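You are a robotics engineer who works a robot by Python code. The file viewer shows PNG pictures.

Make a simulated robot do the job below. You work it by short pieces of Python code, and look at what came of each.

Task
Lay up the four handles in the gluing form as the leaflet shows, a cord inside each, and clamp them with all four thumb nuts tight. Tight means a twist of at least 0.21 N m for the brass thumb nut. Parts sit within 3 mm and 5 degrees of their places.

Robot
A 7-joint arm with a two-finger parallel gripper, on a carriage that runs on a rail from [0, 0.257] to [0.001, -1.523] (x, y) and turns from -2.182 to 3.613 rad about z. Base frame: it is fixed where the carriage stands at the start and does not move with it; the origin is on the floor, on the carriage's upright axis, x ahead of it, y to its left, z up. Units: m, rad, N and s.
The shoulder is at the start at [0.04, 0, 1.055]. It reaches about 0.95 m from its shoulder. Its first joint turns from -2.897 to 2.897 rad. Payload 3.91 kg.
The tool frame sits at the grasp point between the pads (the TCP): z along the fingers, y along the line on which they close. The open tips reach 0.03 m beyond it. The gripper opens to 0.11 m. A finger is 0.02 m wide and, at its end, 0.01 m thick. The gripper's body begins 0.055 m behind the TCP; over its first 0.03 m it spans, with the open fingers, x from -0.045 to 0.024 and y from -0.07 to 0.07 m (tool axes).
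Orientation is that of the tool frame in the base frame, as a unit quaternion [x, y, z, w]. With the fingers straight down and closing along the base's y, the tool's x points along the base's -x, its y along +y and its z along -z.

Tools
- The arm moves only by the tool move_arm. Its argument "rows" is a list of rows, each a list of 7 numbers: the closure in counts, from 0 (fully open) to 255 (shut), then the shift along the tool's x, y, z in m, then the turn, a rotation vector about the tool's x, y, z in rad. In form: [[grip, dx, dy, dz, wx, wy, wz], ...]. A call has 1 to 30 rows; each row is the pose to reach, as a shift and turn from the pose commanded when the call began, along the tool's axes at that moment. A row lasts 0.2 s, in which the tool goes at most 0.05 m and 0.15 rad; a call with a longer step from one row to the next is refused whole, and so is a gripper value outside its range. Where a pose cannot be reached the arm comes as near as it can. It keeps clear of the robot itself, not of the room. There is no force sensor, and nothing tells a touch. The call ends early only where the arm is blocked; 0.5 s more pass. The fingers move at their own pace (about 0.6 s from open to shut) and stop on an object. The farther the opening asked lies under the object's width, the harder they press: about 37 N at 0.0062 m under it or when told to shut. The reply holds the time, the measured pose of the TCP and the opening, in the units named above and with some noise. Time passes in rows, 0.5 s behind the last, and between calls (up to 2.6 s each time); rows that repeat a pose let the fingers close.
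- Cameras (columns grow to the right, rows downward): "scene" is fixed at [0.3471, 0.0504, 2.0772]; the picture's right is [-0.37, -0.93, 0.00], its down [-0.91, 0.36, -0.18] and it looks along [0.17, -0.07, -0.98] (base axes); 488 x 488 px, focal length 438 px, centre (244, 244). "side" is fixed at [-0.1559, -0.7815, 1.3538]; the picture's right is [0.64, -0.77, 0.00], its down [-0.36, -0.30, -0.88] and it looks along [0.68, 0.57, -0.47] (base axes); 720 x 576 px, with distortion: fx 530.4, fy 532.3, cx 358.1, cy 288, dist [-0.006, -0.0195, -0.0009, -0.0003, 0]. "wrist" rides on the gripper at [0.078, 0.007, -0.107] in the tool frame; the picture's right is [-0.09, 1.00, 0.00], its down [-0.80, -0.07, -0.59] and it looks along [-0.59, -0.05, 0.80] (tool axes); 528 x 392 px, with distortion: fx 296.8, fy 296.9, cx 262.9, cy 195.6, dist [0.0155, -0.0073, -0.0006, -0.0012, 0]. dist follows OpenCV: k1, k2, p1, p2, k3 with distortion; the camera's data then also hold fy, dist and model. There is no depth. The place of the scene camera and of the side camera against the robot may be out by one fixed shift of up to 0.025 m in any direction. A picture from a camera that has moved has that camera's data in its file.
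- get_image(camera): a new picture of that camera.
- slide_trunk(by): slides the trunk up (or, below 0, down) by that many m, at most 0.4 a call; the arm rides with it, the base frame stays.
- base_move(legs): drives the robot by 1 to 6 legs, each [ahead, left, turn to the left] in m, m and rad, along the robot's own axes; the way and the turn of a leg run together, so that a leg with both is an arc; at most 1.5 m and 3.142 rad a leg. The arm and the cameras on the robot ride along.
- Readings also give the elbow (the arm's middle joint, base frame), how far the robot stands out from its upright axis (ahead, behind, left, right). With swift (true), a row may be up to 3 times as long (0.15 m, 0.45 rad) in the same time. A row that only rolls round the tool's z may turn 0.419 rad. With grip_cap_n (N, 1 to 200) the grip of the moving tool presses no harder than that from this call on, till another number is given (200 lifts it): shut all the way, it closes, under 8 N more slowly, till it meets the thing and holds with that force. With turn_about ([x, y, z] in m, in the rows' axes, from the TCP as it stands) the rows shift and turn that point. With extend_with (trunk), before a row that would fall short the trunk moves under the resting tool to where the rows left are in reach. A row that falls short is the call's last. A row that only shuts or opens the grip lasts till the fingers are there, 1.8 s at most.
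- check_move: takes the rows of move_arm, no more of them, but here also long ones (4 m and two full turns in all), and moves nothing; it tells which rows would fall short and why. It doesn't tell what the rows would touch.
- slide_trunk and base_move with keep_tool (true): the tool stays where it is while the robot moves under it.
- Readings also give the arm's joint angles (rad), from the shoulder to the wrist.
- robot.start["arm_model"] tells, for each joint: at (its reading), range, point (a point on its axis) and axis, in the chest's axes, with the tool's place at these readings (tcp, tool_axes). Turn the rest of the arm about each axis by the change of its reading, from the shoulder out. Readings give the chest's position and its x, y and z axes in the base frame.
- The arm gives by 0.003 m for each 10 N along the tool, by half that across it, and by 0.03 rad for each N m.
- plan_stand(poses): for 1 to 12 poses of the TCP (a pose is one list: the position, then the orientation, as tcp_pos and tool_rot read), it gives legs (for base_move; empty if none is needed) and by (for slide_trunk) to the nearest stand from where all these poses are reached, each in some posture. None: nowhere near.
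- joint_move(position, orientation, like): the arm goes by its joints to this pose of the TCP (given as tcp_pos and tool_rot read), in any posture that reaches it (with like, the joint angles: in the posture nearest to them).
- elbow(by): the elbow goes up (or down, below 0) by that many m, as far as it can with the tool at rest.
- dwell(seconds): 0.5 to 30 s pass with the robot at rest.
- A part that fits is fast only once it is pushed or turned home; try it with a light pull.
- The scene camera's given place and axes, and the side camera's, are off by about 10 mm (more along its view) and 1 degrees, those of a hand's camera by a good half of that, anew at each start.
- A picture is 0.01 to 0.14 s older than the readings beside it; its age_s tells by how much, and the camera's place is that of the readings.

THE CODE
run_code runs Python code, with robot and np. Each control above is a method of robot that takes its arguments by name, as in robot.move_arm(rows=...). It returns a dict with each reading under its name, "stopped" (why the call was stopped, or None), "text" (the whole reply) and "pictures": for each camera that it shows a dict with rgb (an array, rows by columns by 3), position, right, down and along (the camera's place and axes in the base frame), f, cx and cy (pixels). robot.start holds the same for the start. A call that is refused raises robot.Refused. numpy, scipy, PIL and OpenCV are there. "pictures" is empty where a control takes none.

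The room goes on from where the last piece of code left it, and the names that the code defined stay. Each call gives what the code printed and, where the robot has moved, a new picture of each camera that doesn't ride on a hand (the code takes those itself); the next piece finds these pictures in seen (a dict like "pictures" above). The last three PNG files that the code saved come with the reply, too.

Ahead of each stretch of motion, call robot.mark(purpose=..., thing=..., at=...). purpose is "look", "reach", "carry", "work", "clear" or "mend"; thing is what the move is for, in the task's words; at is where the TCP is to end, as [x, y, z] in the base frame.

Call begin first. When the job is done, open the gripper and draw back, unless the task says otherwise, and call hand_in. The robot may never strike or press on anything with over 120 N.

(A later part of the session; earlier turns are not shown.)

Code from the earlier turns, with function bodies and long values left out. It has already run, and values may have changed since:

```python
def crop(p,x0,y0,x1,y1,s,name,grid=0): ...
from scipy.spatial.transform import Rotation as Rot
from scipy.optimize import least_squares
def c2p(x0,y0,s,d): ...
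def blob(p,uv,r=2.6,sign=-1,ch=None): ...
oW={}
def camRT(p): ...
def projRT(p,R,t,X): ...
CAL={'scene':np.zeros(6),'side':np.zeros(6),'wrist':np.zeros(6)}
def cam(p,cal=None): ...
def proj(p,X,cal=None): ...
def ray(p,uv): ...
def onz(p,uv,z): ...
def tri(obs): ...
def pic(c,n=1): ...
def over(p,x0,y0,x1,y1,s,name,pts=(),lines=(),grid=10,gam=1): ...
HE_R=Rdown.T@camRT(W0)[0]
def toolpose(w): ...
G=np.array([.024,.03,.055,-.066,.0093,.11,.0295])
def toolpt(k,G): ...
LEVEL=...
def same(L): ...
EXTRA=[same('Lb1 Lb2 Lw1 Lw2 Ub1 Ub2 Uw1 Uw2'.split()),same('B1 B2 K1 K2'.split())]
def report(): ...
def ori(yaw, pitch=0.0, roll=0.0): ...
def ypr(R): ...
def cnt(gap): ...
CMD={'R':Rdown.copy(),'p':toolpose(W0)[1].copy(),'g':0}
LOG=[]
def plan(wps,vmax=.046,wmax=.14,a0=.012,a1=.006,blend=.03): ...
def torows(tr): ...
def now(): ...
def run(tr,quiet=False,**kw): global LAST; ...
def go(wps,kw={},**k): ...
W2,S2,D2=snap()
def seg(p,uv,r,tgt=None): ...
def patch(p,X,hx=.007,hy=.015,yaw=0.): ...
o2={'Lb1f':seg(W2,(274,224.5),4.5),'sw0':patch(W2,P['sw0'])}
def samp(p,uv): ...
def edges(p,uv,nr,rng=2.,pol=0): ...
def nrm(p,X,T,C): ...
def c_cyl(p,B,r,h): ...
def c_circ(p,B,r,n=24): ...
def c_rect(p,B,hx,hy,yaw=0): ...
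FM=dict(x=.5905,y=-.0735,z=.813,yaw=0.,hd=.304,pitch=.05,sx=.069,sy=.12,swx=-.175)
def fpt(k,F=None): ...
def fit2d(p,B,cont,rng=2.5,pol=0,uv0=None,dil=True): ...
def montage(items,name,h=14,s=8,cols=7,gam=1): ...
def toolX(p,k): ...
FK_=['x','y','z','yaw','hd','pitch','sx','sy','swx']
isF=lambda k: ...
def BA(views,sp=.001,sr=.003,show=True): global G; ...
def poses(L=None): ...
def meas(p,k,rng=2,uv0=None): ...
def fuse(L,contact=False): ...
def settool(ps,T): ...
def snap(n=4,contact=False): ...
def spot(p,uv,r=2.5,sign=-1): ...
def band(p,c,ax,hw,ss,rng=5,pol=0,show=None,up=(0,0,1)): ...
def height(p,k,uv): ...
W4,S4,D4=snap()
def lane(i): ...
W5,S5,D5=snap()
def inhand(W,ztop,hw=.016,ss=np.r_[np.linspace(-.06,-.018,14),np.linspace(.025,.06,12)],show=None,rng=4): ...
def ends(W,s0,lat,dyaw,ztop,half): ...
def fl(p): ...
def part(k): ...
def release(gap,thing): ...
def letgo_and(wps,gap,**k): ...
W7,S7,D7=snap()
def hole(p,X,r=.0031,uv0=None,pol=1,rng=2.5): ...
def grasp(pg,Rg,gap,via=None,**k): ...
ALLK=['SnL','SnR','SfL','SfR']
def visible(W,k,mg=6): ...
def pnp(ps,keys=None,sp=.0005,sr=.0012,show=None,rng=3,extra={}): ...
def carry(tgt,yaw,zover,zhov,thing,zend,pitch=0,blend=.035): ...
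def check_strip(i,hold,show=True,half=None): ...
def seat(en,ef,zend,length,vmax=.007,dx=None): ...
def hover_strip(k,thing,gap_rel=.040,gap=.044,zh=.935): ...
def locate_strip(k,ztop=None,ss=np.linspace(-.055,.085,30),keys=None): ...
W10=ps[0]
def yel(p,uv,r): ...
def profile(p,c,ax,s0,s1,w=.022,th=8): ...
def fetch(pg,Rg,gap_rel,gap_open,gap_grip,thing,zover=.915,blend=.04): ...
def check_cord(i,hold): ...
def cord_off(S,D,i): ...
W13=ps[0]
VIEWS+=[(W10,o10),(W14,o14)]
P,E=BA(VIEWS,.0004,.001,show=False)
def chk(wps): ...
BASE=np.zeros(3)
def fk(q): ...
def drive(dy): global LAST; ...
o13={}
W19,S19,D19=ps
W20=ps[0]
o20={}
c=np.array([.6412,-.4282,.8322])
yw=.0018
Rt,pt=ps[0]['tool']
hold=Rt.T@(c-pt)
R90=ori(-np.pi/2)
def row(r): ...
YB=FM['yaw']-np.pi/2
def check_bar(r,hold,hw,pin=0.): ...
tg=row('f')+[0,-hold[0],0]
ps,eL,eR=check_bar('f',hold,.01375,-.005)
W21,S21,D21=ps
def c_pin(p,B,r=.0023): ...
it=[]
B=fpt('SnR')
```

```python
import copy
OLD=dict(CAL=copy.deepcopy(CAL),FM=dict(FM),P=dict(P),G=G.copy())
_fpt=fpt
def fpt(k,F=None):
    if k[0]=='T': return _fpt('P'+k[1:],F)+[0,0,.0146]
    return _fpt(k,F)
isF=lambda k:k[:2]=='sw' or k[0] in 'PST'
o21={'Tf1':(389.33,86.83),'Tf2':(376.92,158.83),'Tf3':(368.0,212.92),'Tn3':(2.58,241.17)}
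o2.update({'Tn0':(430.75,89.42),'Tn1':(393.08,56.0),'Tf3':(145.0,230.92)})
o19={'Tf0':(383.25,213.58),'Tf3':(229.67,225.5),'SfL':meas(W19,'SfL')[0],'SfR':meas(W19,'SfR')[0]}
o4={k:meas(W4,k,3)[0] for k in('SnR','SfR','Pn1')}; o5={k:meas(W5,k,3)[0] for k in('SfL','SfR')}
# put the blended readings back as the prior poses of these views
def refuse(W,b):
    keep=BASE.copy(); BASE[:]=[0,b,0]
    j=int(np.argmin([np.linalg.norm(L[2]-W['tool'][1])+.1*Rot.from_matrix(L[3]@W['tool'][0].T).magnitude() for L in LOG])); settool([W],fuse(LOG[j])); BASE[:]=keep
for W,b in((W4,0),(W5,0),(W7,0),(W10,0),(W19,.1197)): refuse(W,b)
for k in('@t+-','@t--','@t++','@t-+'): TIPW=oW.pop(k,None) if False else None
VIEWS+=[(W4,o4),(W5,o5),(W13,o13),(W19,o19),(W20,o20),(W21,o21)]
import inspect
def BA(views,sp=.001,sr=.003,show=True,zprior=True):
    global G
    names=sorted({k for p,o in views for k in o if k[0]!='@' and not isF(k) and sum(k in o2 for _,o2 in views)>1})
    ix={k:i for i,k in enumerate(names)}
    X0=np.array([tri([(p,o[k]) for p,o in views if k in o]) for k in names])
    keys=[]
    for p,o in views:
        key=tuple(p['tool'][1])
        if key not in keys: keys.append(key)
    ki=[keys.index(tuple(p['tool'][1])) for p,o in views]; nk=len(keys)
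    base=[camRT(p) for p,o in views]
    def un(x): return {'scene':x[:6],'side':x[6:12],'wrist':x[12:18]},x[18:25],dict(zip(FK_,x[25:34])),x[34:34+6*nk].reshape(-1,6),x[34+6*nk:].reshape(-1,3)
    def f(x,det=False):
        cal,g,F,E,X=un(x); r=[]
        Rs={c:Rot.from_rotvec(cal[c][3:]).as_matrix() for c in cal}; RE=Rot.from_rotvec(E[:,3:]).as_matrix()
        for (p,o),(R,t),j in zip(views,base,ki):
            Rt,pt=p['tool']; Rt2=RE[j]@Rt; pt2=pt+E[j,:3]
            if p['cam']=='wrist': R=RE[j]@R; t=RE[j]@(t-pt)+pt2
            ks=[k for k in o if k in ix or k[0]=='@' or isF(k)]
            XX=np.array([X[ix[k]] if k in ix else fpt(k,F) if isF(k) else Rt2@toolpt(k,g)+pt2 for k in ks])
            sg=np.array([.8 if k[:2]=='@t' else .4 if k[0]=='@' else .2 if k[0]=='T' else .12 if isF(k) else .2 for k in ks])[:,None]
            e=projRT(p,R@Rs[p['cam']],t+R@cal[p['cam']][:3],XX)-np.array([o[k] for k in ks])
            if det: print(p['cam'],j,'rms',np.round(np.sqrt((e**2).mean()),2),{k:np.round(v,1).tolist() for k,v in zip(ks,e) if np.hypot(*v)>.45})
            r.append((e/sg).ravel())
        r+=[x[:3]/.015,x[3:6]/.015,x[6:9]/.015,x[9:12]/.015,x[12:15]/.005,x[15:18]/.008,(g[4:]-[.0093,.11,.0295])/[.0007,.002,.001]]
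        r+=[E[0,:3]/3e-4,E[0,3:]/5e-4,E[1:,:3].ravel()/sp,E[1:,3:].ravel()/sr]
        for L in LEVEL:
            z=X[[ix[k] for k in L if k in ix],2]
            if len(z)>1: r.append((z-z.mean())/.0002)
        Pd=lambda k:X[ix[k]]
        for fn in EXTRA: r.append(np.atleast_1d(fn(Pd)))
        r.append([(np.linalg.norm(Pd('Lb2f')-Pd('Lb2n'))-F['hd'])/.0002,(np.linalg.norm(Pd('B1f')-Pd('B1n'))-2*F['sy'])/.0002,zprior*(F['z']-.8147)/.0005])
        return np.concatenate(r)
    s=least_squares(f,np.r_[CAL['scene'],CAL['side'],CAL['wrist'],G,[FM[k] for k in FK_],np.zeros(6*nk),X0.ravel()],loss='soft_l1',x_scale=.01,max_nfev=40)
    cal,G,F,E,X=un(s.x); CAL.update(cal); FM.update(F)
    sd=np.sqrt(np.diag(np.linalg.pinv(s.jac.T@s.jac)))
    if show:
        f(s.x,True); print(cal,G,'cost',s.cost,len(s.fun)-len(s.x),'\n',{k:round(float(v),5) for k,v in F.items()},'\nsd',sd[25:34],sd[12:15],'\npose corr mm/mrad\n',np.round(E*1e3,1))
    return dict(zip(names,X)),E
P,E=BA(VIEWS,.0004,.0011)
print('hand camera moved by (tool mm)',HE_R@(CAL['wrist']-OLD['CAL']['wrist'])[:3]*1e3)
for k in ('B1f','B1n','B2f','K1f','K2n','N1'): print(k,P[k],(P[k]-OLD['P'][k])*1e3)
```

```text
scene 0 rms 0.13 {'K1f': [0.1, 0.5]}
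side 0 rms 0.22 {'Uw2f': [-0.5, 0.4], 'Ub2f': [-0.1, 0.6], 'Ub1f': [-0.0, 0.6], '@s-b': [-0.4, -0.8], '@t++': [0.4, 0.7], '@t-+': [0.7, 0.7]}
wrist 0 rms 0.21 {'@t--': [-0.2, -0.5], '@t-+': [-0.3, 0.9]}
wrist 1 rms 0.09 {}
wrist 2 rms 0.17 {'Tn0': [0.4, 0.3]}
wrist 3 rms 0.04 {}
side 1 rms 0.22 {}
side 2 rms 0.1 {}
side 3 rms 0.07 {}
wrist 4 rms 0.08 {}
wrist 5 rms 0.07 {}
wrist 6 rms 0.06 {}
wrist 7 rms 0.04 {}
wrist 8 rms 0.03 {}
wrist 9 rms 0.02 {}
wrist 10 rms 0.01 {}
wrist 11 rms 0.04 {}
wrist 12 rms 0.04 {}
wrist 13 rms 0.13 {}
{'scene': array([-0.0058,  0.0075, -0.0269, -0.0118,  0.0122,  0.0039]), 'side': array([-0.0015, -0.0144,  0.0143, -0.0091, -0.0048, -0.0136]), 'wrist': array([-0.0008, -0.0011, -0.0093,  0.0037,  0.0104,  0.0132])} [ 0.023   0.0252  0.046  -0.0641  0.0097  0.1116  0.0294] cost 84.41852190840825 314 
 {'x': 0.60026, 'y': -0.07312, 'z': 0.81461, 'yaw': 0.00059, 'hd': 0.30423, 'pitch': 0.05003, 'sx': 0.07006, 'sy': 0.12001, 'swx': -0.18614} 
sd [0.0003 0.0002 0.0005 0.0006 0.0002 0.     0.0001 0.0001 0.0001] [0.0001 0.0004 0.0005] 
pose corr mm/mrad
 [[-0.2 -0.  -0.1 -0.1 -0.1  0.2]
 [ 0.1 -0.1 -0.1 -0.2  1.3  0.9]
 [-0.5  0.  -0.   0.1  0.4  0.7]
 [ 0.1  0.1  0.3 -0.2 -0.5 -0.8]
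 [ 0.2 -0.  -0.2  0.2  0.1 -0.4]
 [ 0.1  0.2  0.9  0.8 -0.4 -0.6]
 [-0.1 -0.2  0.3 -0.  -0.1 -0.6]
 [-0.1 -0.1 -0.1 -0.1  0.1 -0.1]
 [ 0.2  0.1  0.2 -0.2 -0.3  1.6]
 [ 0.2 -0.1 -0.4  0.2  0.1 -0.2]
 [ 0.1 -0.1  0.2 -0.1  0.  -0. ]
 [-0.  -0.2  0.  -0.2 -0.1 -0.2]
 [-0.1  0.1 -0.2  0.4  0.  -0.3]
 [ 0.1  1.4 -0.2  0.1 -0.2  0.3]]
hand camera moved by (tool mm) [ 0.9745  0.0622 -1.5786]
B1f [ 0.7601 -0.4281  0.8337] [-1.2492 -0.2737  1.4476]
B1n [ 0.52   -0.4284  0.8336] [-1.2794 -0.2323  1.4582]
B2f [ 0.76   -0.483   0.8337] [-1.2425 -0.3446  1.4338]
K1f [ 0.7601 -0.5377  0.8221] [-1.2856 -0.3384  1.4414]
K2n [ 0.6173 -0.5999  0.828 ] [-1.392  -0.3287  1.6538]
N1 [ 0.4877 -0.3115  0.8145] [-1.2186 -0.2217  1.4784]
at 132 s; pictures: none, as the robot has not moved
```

```python
def fuse(L,contact=False):
    Rf,pf=fk(L[4]['joint angles']); Rr=Rot.from_quat(L[4]['tool_rot']).as_matrix()
    wp=np.array([0 if contact else 1,1.3,3,2]); wr=np.array([0 if contact else .2,1,3,1.3])
    p=(wp[:,None]*np.array([L[0],L[2],pf,L[4]['tcp_pos']])).sum(0)/wp.sum()
    R=Rot.from_matrix([L[1],L[3],Rf,Rr]).mean(wr).as_matrix(); return R,p
T21=(Rot.from_rotvec(E[-1,3:]).as_matrix()@W21['tool'][0],W21['tool'][1]+E[-1,:3]); print(T21[1],ypr(T21[0]))
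Rg,pgr=fuse(LOG[-2]); c=part('B1')[0]; hold=Rg.T@(c-pgr); print('hold',hold)
def bar_err(ps,r,hold,hw,pin=0.,show=True):
    W,S,D=ps
    ih=inhand(W,hold[2],hw); hL,hR=ends(W,-hold[0],ih[0],ih[1],hold[2],FM['sy']); hL=hL-[0,0,pin*.12]; hR=hR+[0,0,pin*.12]
    eL,eR=hL-fpt(f'S{r}L'),hR-fpt(f'S{r}R'); print('in hand',ih,'hole-stud mm L',eL*1e3,'R',eR*1e3)
    it=[]
    for nm,p,X,e in(('sideL',D,hL,eL),('sideR',D,hR,eR),('sceneL',S,hL,eL),('sceneR',S,hR,eR)):
        uv=proj(p,X)[0]; m,dl,ct=hole(p,X,.0048,rng=1.5)
        if m is not None: print(nm,'seen-predicted px',m-uv,'-> hole-stud mm',(onz(p,m,X[2])-X+e)[:2]*1e3,round(dl,2))
        it.append((p,nm,uv,c_circ(p,X,.0048,12)[0]))
    if show: montage(it,'m.png',h=14,s=12,cols=4,gam=.7); crop(W,0,0,528,280,2.5,'a.png',20)
    return eL,eR
ps=[dict(W21),dict(S21),dict(D21)]; settool(ps,T21); eL,eR=bar_err(ps,'f',hold,.01375,-.005)
for L in LOG[-6:]:
    R,p=fuse(L,True); print(np.round(Rot.from_matrix(R@L[1].T).as_rotvec()*1e3,1))
```

```text
[ 0.671  -0.0712  0.8993] [-1.5618 -0.0001  0.0027]
hold [0.0018 0.0001 0.0173]
in hand [ 0.     -0.0019  0.0278  0.1209] hole-stud mm L [-0.0614  3.6316 67.9874] R [ 1.4959  3.6372 66.7716]
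sideL seen-predicted px [-0.2909 -0.1292] -> hole-stud mm [0.0416 4.6838] 0.19
sideR seen-predicted px [ 0.093  -0.0174] -> hole-stud mm [1.6917 3.5423] -0.0
sceneL seen-predicted px [-0.0517 -0.0793] -> hole-stud mm [0.2116 3.6846] -0.26
sceneR seen-predicted px [ 0.1588 -0.1103] -> hole-stud mm [1.6315 3.0795] -0.15
[-2.2 -3.7  1.8]
[-1.9 -3.4  0.8]
[-1.8 -5.1  3.6]
[-1.7 -5.2  4. ]
[-2.7 -7.2  4.7]
[ 0.1 -2.7  8.1]
at 132 s; pictures: m.png, a.png
```

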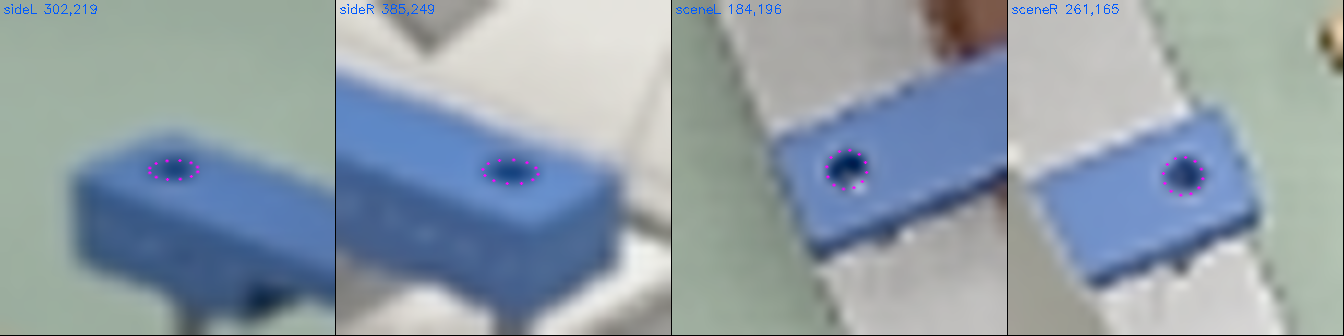

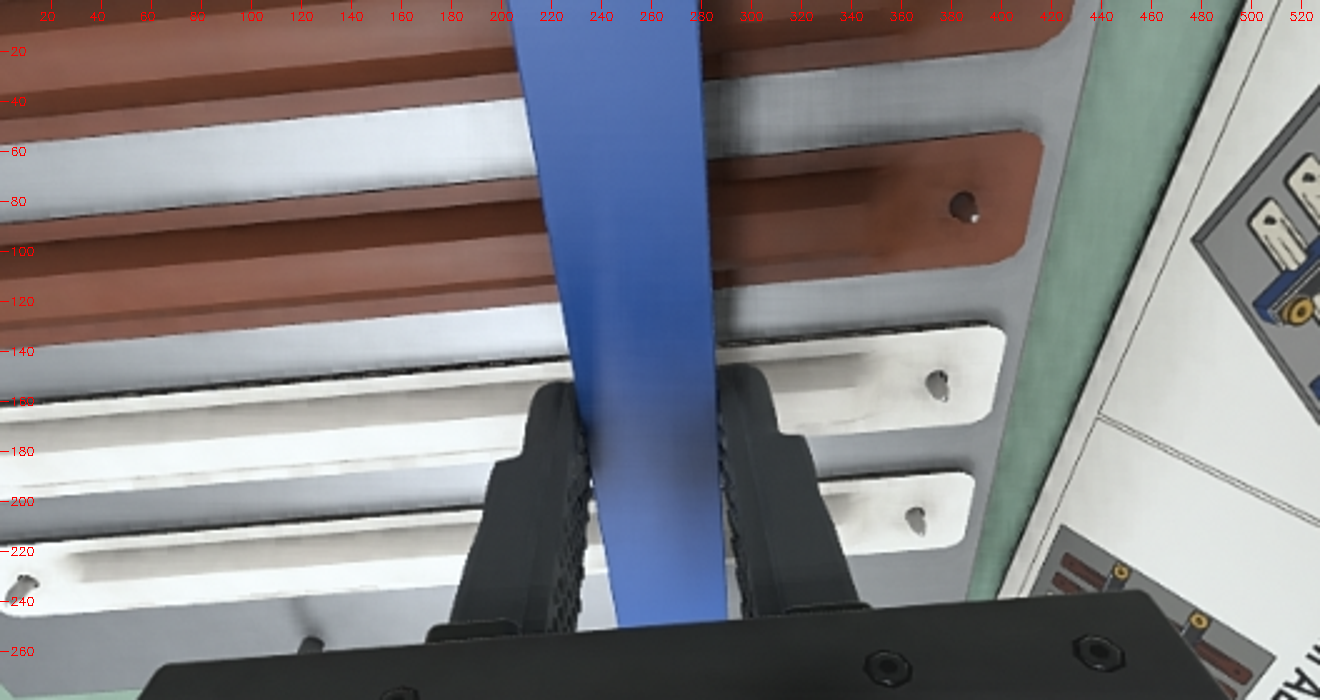

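```python
CMD['R']=Rot.from_rotvec([-.0013,-.004,.0048]).as_matrix()@CMD['R']; CMD['p']=np.array([.671,-.0714,.8996]); print(ypr(CMD['R']))
def seat2(eL,eR,zend,dpitch=0.,drop=.002,vmax=.007):
    e=(eL+eR)/2; ax=-CMD['R'][:,0]; sd=np.cross([0,0,1.],ax); dyaw=(eR-eL)@sd/.24
    y,pi_,ro=ypr(CMD['R']); R=ori(y-dyaw,pi_+dpitch,ro); p=CMD['p']-[e[0],e[1],0]; g=CMD['g']
    print('trim',np.round(-e[:2]*1e3,2),round(-dyaw*1e3,1))
    n=2 if np.hypot(*e[:2])>.0015 else 1; q=np.array([p[0],p[1],p[2]-drop])
    tr=[(CMD['p']+(q-CMD['p'])*min(1,(i+1)/n*1.3),R,g) for i in range(n)]
    m=max(1,int(np.ceil((q[2]-zend)/vmax))); tr+=[(np.array([p[0],p[1],q[2]+(zend-q[2])*(i+1)/m]),R,g) for i in range(m)]
    run(tr)
seat2(np.array([.0001,.0036,0]),np.array([.0016,.0034,0]),.888,dpitch=.003,vmax=.005); poses()
ps=snap(contact=True); eL,eR=bar_err(ps,'f',hold,.01375,-.005)
```

```text
[-1.5648  0.0013  0.004 ]
trim [-0.85 -3.5 ] -6.2
t 133.2 at [ 0.6697 -0.0757  0.8889] ypr [-1.5691 -0.0016  0.0017] | err mm [-0.44 -0.84  0.87] mrad [5.9 2.3 1.9] gap 0.0274 q [-0.389, 0.925, -0.351, 1.264, 0.332, 1.007, 1.564]
cmd [ 0.6702 -0.0749  0.888 ] [-1.571   0.0043  0.004 ] 
 cam [ 0.6697 -0.0757  0.8889] [-1.5691 -0.0016  0.0017] 
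 fk  [ 0.6696 -0.0776  0.8886] [-1.5736 -0.0012  0.0015] 
 rd  [ 0.67   -0.0759  0.89  ] [-1.5694  0.      0.0028]
in hand [-0.     -0.0034  0.0277  0.2046] hole-stud mm L [ 0.0216 -1.8155 57.943 ] R [-1.1576 -1.8146 56.5114]
sideL seen-predicted px [-0.262  -0.2332] -> hole-stud mm [ 0.6023 -0.3915] 0.08
sideR seen-predicted px [-0.14   -0.1009] -> hole-stud mm [-0.9725 -1.3152] -0.03
sceneL seen-predicted px [-0.1515 -0.4561] -> hole-stud mm [ 1.4469 -1.8989] -0.44
sceneR seen-predicted px [-0.0074 -0.5776] -> hole-stud mm [ 0.4732 -2.4792] -0.55
at 133 s; pictures: scene, side, m.png, a.png
```

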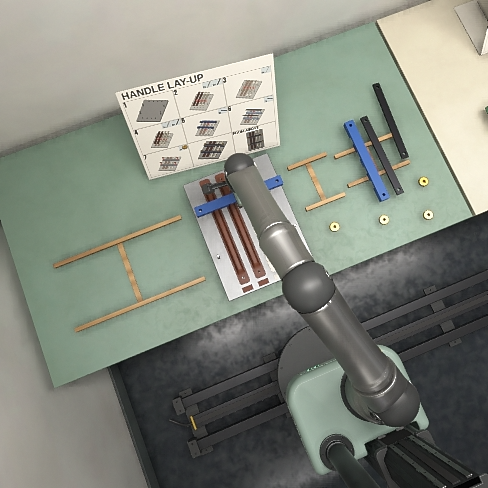

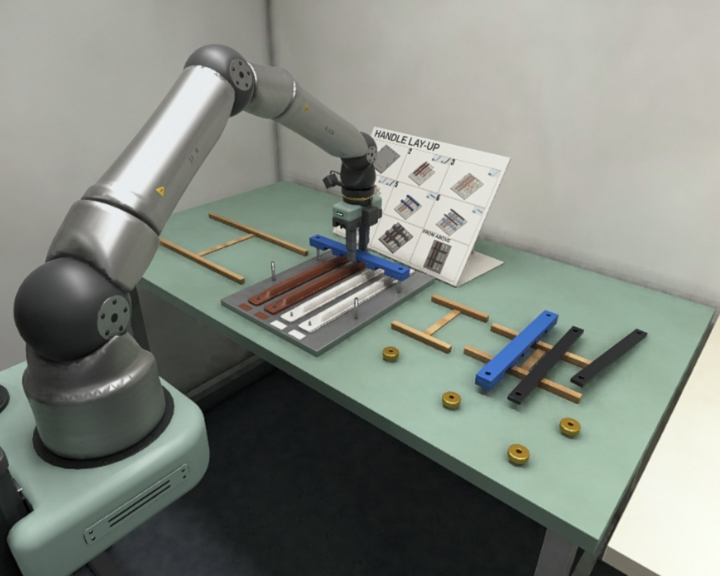

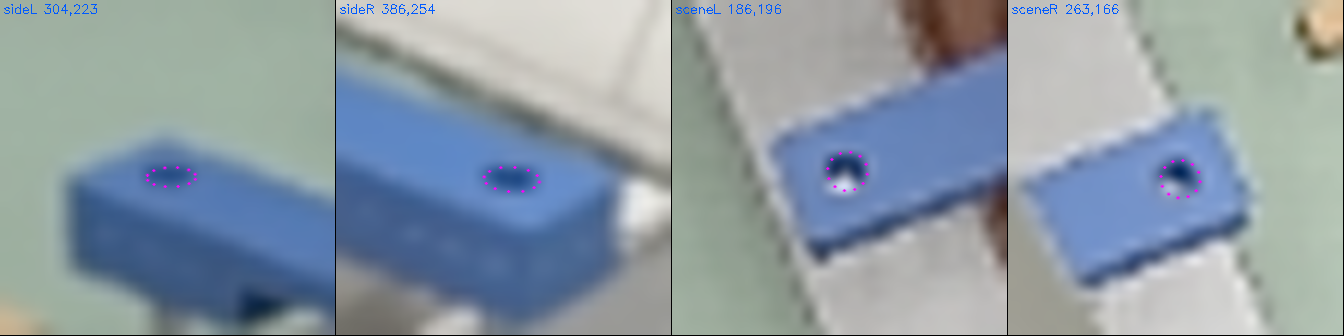

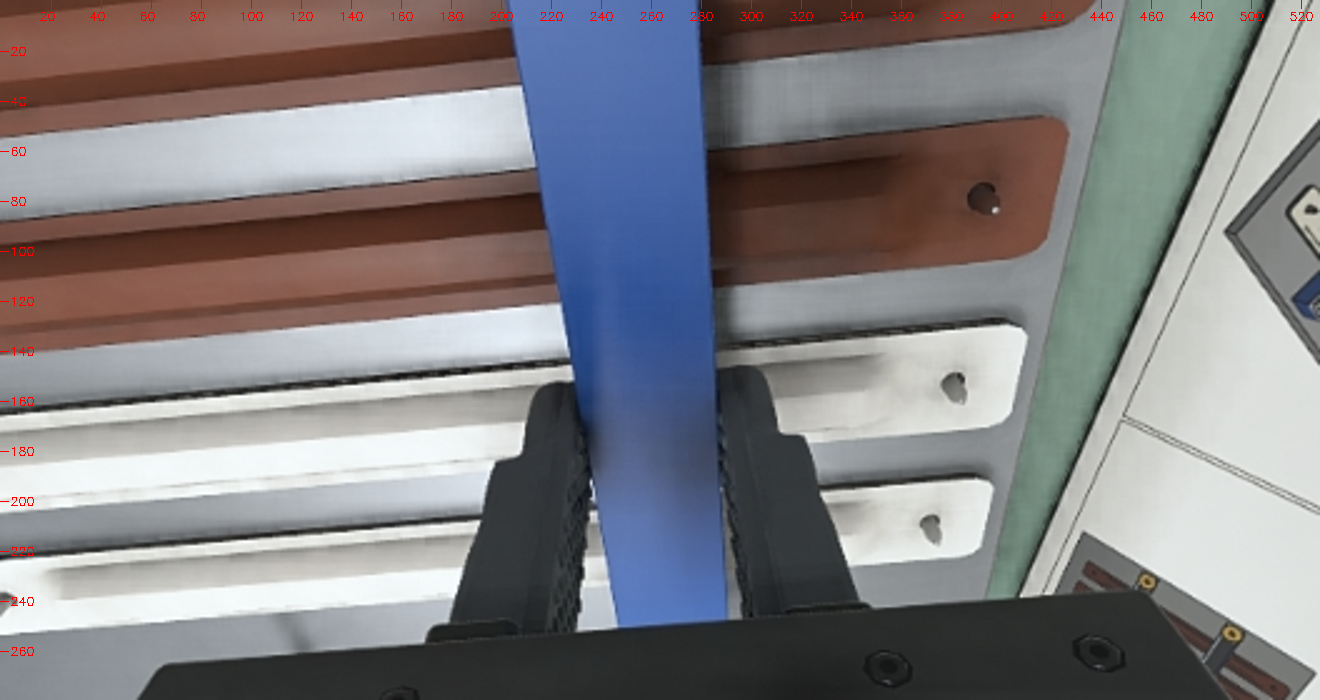

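```python
p=CMD['p']+[.0001,.0005,0]; y,pi_,ro=ypr(CMD['R']); R=ori(y+.001,pi_+.002,ro-.001)
go([([p[0],p[1],.8563],R,CMD['g'])],vmax=.009,wmax=.03); poses()
ps=snap(contact=True); eL,eR=bar_err(ps,'f',hold,.01375,-.005); crop(ps[2],280,200,440,330,8,'b.png',10)
```

```text
t 134.5 at [ 0.6703 -0.0755  0.8562] ypr [-1.5682 -0.0011  0.0022] | err mm [ 0.09 -1.1  -0.1 ] mrad [7.5 0.8 1.9] gap 0.0274 q [-0.384, 0.972, -0.339, 1.267, 0.342, 0.956, 1.557]
cmd [ 0.6703 -0.0744  0.8563] [-1.57    0.0063  0.003 ] 
 cam [ 0.6703 -0.0755  0.8562] [-1.5682 -0.0011  0.0022] 
 fk  [ 0.6702 -0.0768  0.8569] [-1.571   0.0003  0.0025] 
 rd  [ 0.6706 -0.0759  0.8572] [-1.5694 -0.      0.    ]
in hand [-0.0001 -0.0044  0.0277  0.2159] hole-stud mm L [ 0.5087 -1.3991 25.5895] R [-0.5208 -1.3999 24.379 ]
sideL seen-predicted px [-0.4696  0.4129] -> hole-stud mm [-1.9132 -2.2197] 0.09
sideR seen-predicted px [-0.1926  0.0335] -> hole-stud mm [-0.9131 -1.1864] 0.04
sceneL seen-predicted px [0.1326 0.6863] -> hole-stud mm [-1.5818 -1.0095] 0.12
sceneR seen-predicted px [0.0786 0.2001] -> hole-stud mm [-1.1841 -1.3764] 0.36
at 134 s; pictures: scene, side, m.png, a.png, b.png
```

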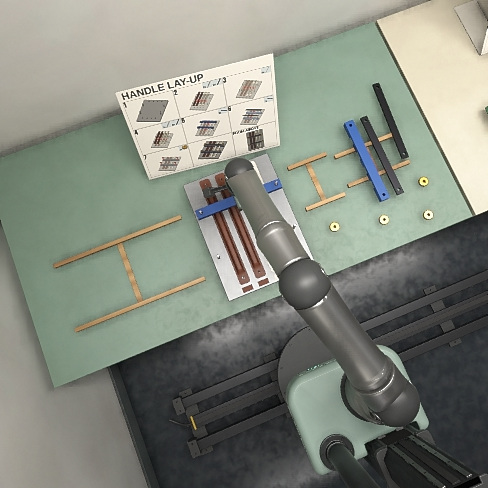

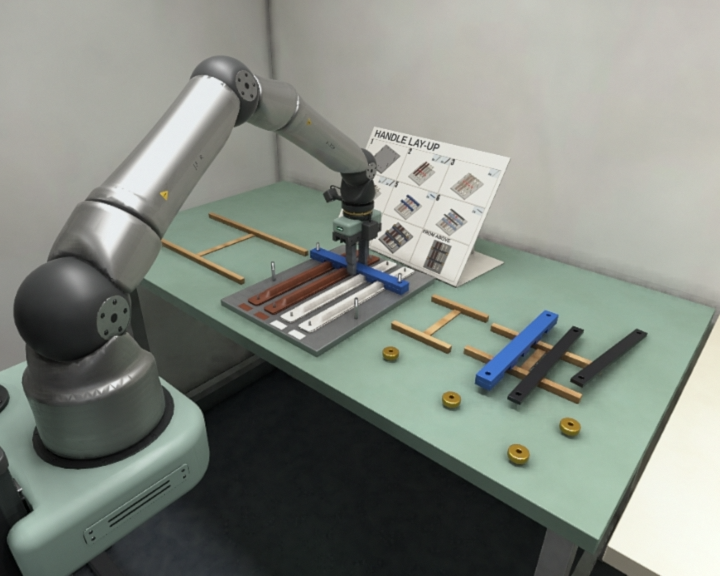

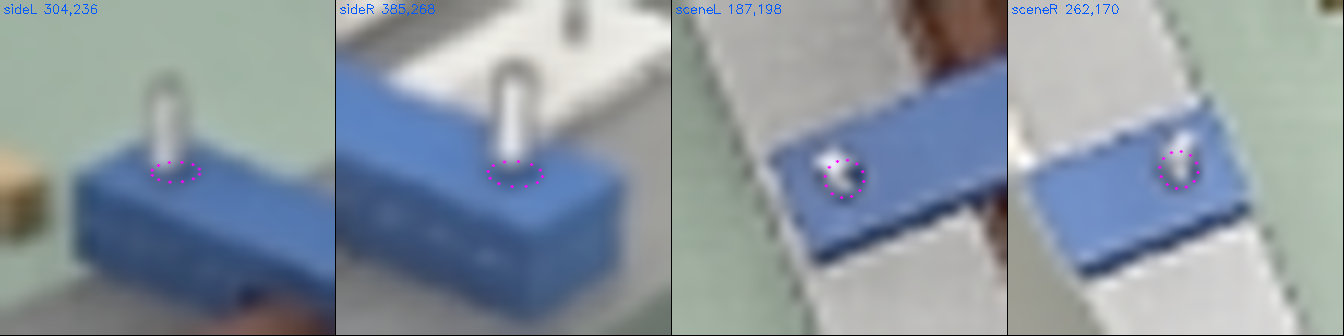

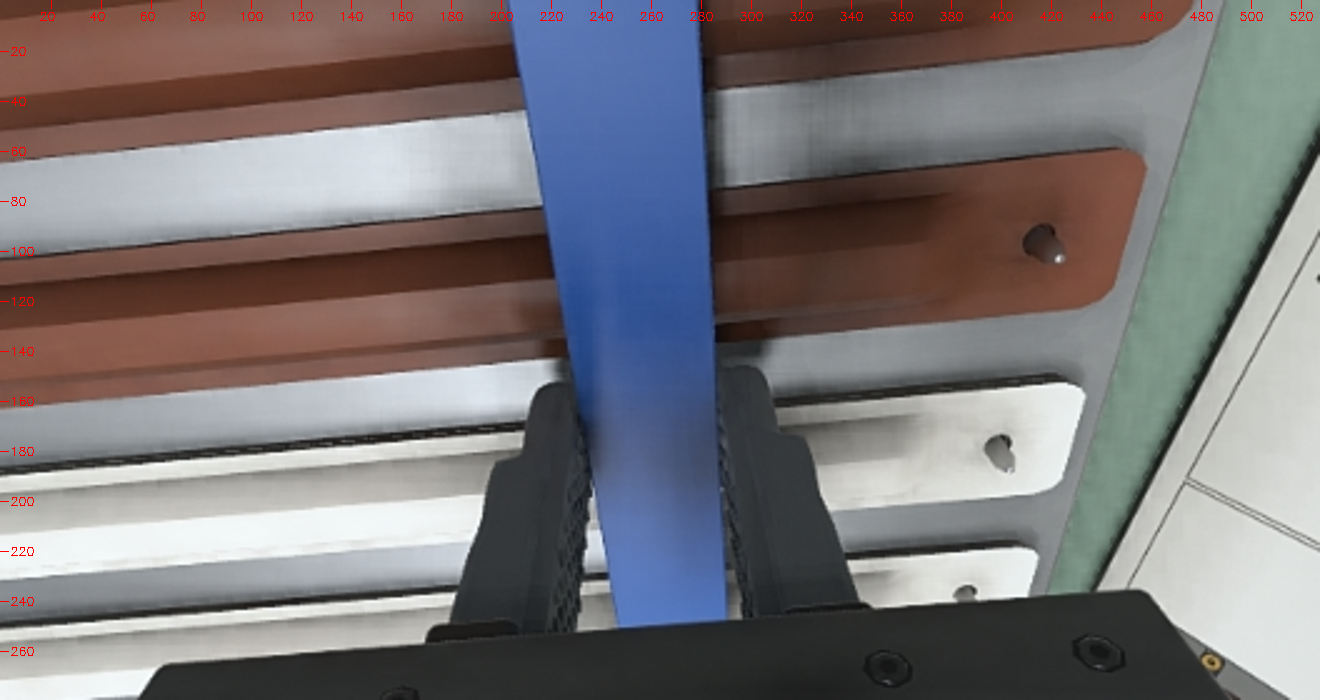

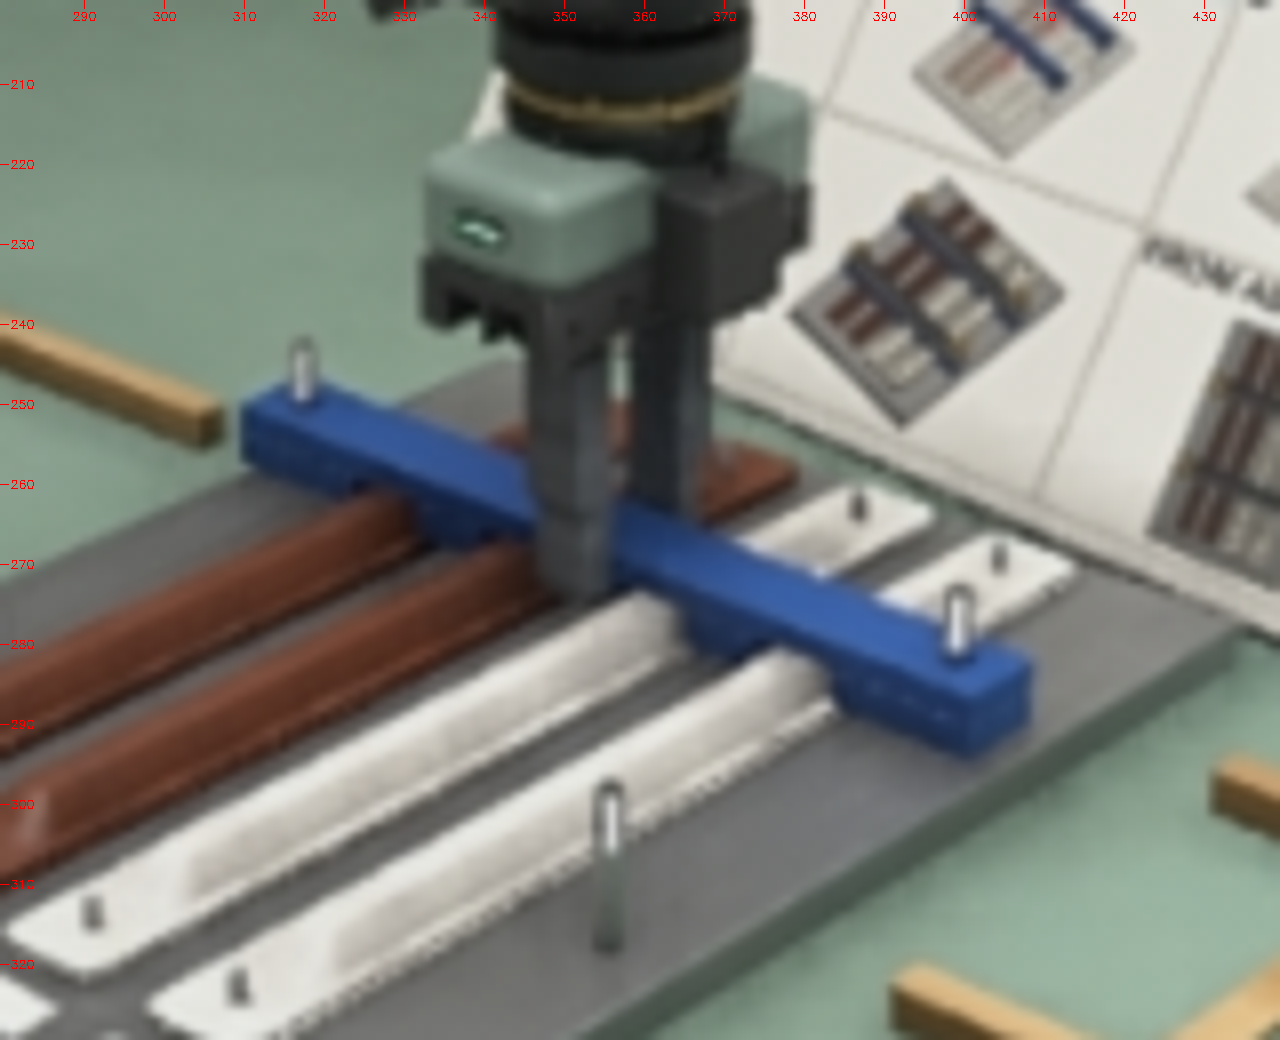

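```python
c,yw,_=part('B2'); print(c,yw)
fetch([c[0],c[1],.8510],ori(yw),.040,.043,.021,'second blue caul',zover=.925,blend=.045); poses()
ps=snap(); Rt,pt=ps[0]['tool']; hold=Rt.T@(c-pt); print('hold',hold,inhand(ps[0],hold[2],.01375)); pin=-ypr(Rt)[1]
crop(ps[0],0,0,528,280,2,'a.png',20); W22=ps[0]
```

```text
[ 0.64   -0.4832  0.8336] 0.0013042505367851535
t 139.9 at [ 0.6391 -0.4814  0.8509] ypr [ 0.0033 -0.0014 -0.0016] | err mm [-0.93  1.77 -0.1 ] mrad [-1.6  1.4  2. ] gap 0.0274 q [0.436, 1.012, -0.019, 1.145, 0.019, 0.984, -0.457]
cmd [ 0.64   -0.4832  0.851 ] [ 0.0013 -0.      0.    ] 
 cam [ 0.6391 -0.4814  0.8509] [ 0.0033 -0.0014 -0.0016] 
 fk  [ 0.6383 -0.4844  0.8518] [ 0.0004  0.0005 -0.0006] 
 rd  [ 0.6389 -0.484   0.8513] [ 0.002 -0.    -0.002]
hold [-0.0012  0.0004  0.0177] [-0.     -0.0005  0.0274  0.3038]
at 140 s; pictures: scene, side, a.png
```

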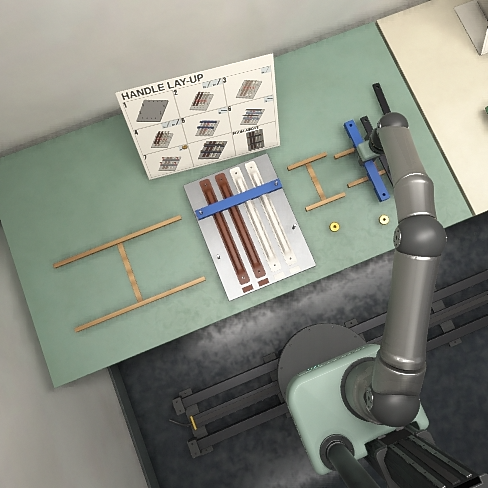

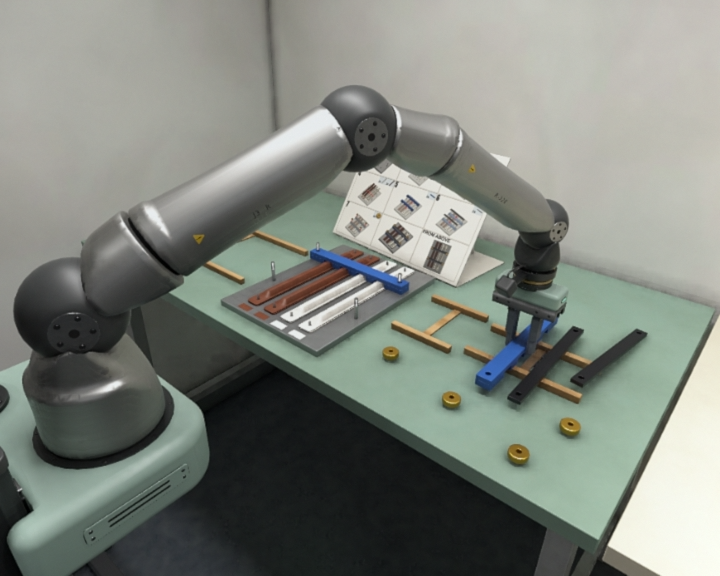

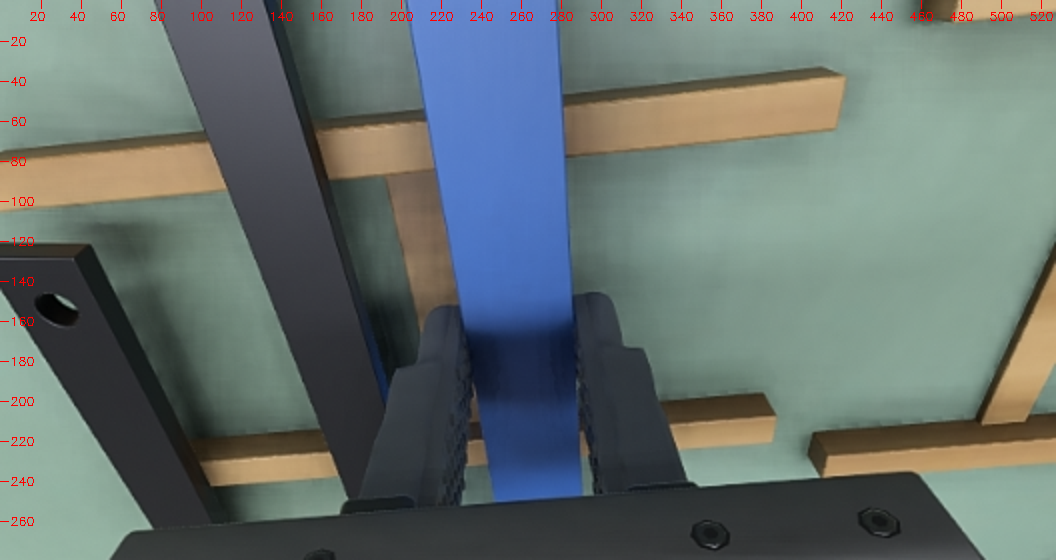

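```python
YB=FM['yaw']-np.pi/2
carry(row('n')+[0,-hold[0],0],YB-.003,.935,.9015,'second blue caul',.857); poses()
ps=snap(); eL,eR=bar_err(ps,'n',hold,.01375,pin)
```

```text
t 144.2 at [ 0.5294 -0.0716  0.9007] ypr [-1.5741 -0.0004  0.0032] | err mm [-0.81  0.35 -0.75] mrad [ 0.4 -3.2 -0.9] gap 0.0274 q [-0.513, 0.602, -0.339, 1.845, 0.278, 0.74, 1.6]
cmd [ 0.5302 -0.072   0.9015] [-1.5732 -0.      0.    ] 
 cam [ 0.5294 -0.0716  0.9007] [-1.5741 -0.0004  0.0032] 
 fk  [ 0.5294 -0.0742  0.9021] [-1.5774  0.003   0.0018] 
 rd  [ 0.5293 -0.0727  0.9024] [-1.5722  0.0014  0.0042]
in hand [0.0001 0.     0.0279 0.1624] hole-stud mm L [ 0.019  -1.0693 69.2855] R [-1.2182 -1.0664 69.7306]
sideL seen-predicted px [-0.0535 -0.1241] -> hole-stud mm [ 0.3673 -0.5   ] 0.02
sideR seen-predicted px [-0.1833 -0.1752] -> hole-stud mm [-0.9214 -0.3523] -0.16
sceneL seen-predicted px [0.1278 0.8423] -> hole-stud mm [-2.3386 -0.5241] 0.79
sceneR seen-predicted px [-0.6586  0.701 ] -> hole-stud mm [-2.3918  1.4829] 0.68
at 144 s; pictures: scene, side, m.png, a.png
```

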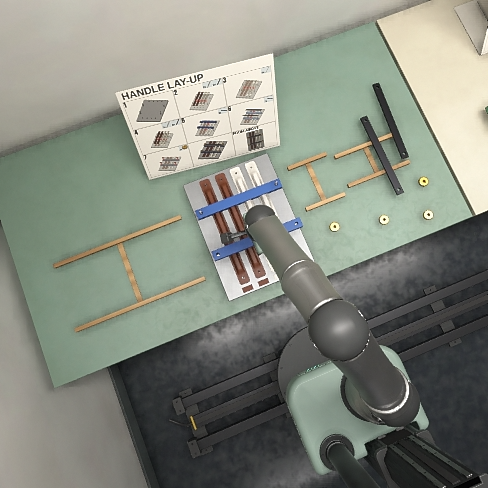

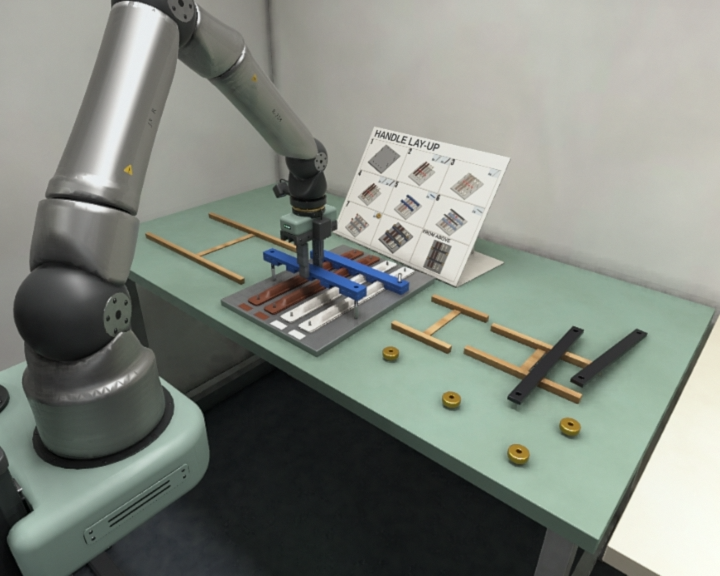

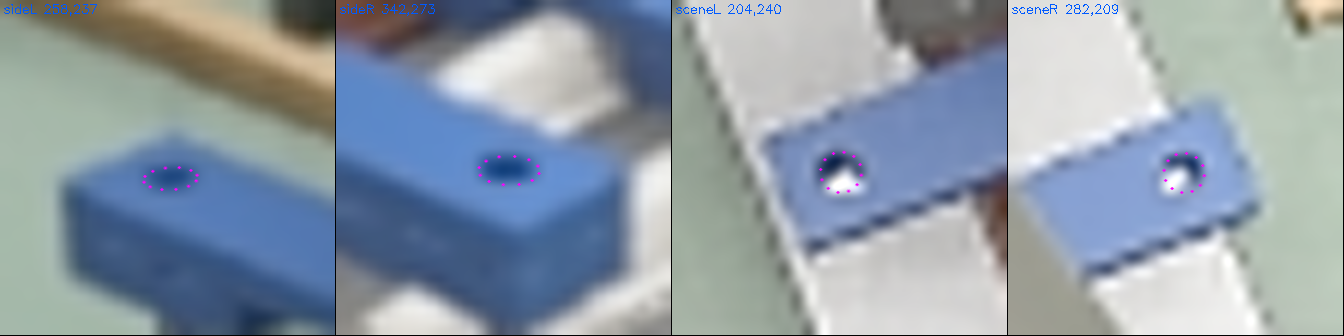

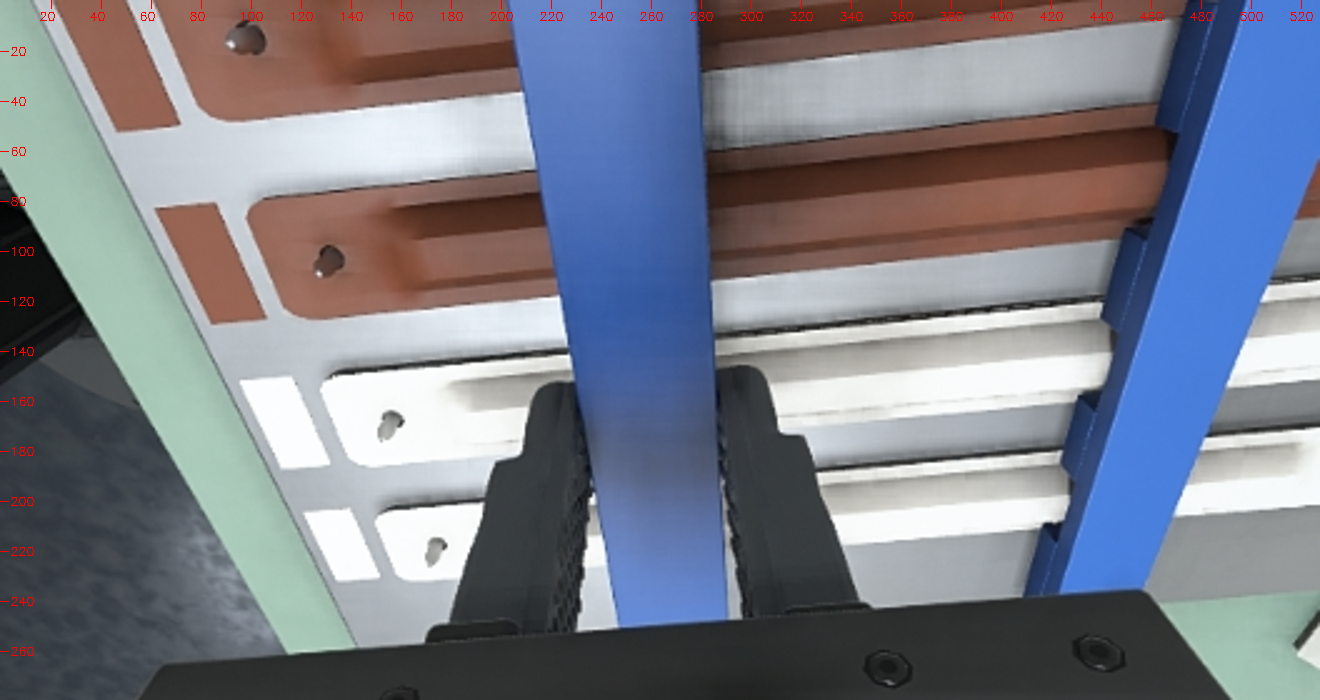

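```python
pnp(ps,['sw1','sw2','sw3'],sp=.001,sr=.0015); eL,eR=bar_err(ps,'n',hold,.01375,pin,show=False)
print('fk y offset',ps[0]['tool'][1]-fk(LAST['joint angles'])[1])
assert max(np.abs(eL[:2]).max(),np.abs(eR[:2]).max())<.002
seat2(eL,eR,.888,vmax=.005); poses()
ps=snap(contact=True); pnp(ps,['sw1','sw2','sw3'],sp=.001,sr=.0015); eL,eR=bar_err(ps,'n',hold,.01375,pin)
```

```text
pnp ['sw1', 'sw2', 'sw3'] corr [ 0.07  0.42 -0.51  0.77 -0.13  0.95] res px [-0.09  0.05  0.05 -0.04  0.05 -0.03] -> [ 0.5296 -0.0726  0.9013] [-1.5745  0.0011  0.0027]
in hand [0.0001 0.     0.0279 0.1624] hole-stud mm L [-0.0178 -0.6339 68.8674] R [-1.0281 -0.6322 69.1276]
sideL seen-predicted px [ 0.082  -0.2508] -> hole-stud mm [0.9586 0.2139] 0.02
sideR seen-predicted px [-0.0728 -0.3485] -> hole-stud mm [-0.0702  0.3765] -0.16
sceneL seen-predicted px [0.2635 0.7511] -> hole-stud mm [-2.2779 -0.5367] 0.79
sceneR seen-predicted px [-0.4689  0.6597] -> hole-stud mm [-2.2942  1.3689] 0.68
fk y offset [ 0.0001  0.0016 -0.0007]
trim [0.52 0.63] 4.2
t 145.4 at [ 0.5306 -0.0714  0.8869] ypr [-1.5733  0.0004  0.003 ] | err mm [-0.1  -0.07 -1.09] mrad [-0.4 -3.  -4.3] gap 0.0274 q [-0.504, 0.628, -0.328, 1.845, 0.29, 0.714, 1.59]
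cmd [ 0.5307 -0.0713  0.888 ] [-1.569 -0.     0.   ] 
 cam [ 0.5306 -0.0714  0.8869] [-1.5733  0.0004  0.003 ] 
 fk  [ 0.5306 -0.0736  0.8886] [-1.5763  0.0017  0.0019] 
 rd  [ 0.5307 -0.072   0.8882] [-1.5708  0.0028  0.0028]
pnp ['sw1', 'sw2', 'sw3'] corr [-0.07  0.86 -0.25  0.93 -0.05  0.89] res px [-0.11  0.02  0.08  0.    0.04 -0.05] -> [ 0.5306 -0.0718  0.8879] [-1.5735  0.0008  0.0024]
in hand [ 0.     -0.0006  0.0278  0.2072] hole-stud mm L [ 0.8971  0.192  55.4173] R [-0.0281  0.1933 55.593 ]
sideL seen-predicted px [-0.1211 -0.0987] -> hole-stud mm [1.0557 0.7657] -0.03
sideR seen-predicted px [ 0.0726 -0.174 ] -> hole-stud mm [0.5808 0.5357] -0.11
sceneL seen-predicted px [0.6212 0.6251] -> hole-stud mm [-1.4318 -0.7831] 1.07
sceneR seen-predicted px [-0.2948  0.7779] -> hole-stud mm [-1.8152  1.8871] 0.81
at 145 s; pictures: scene, side, m.png, a.png
```

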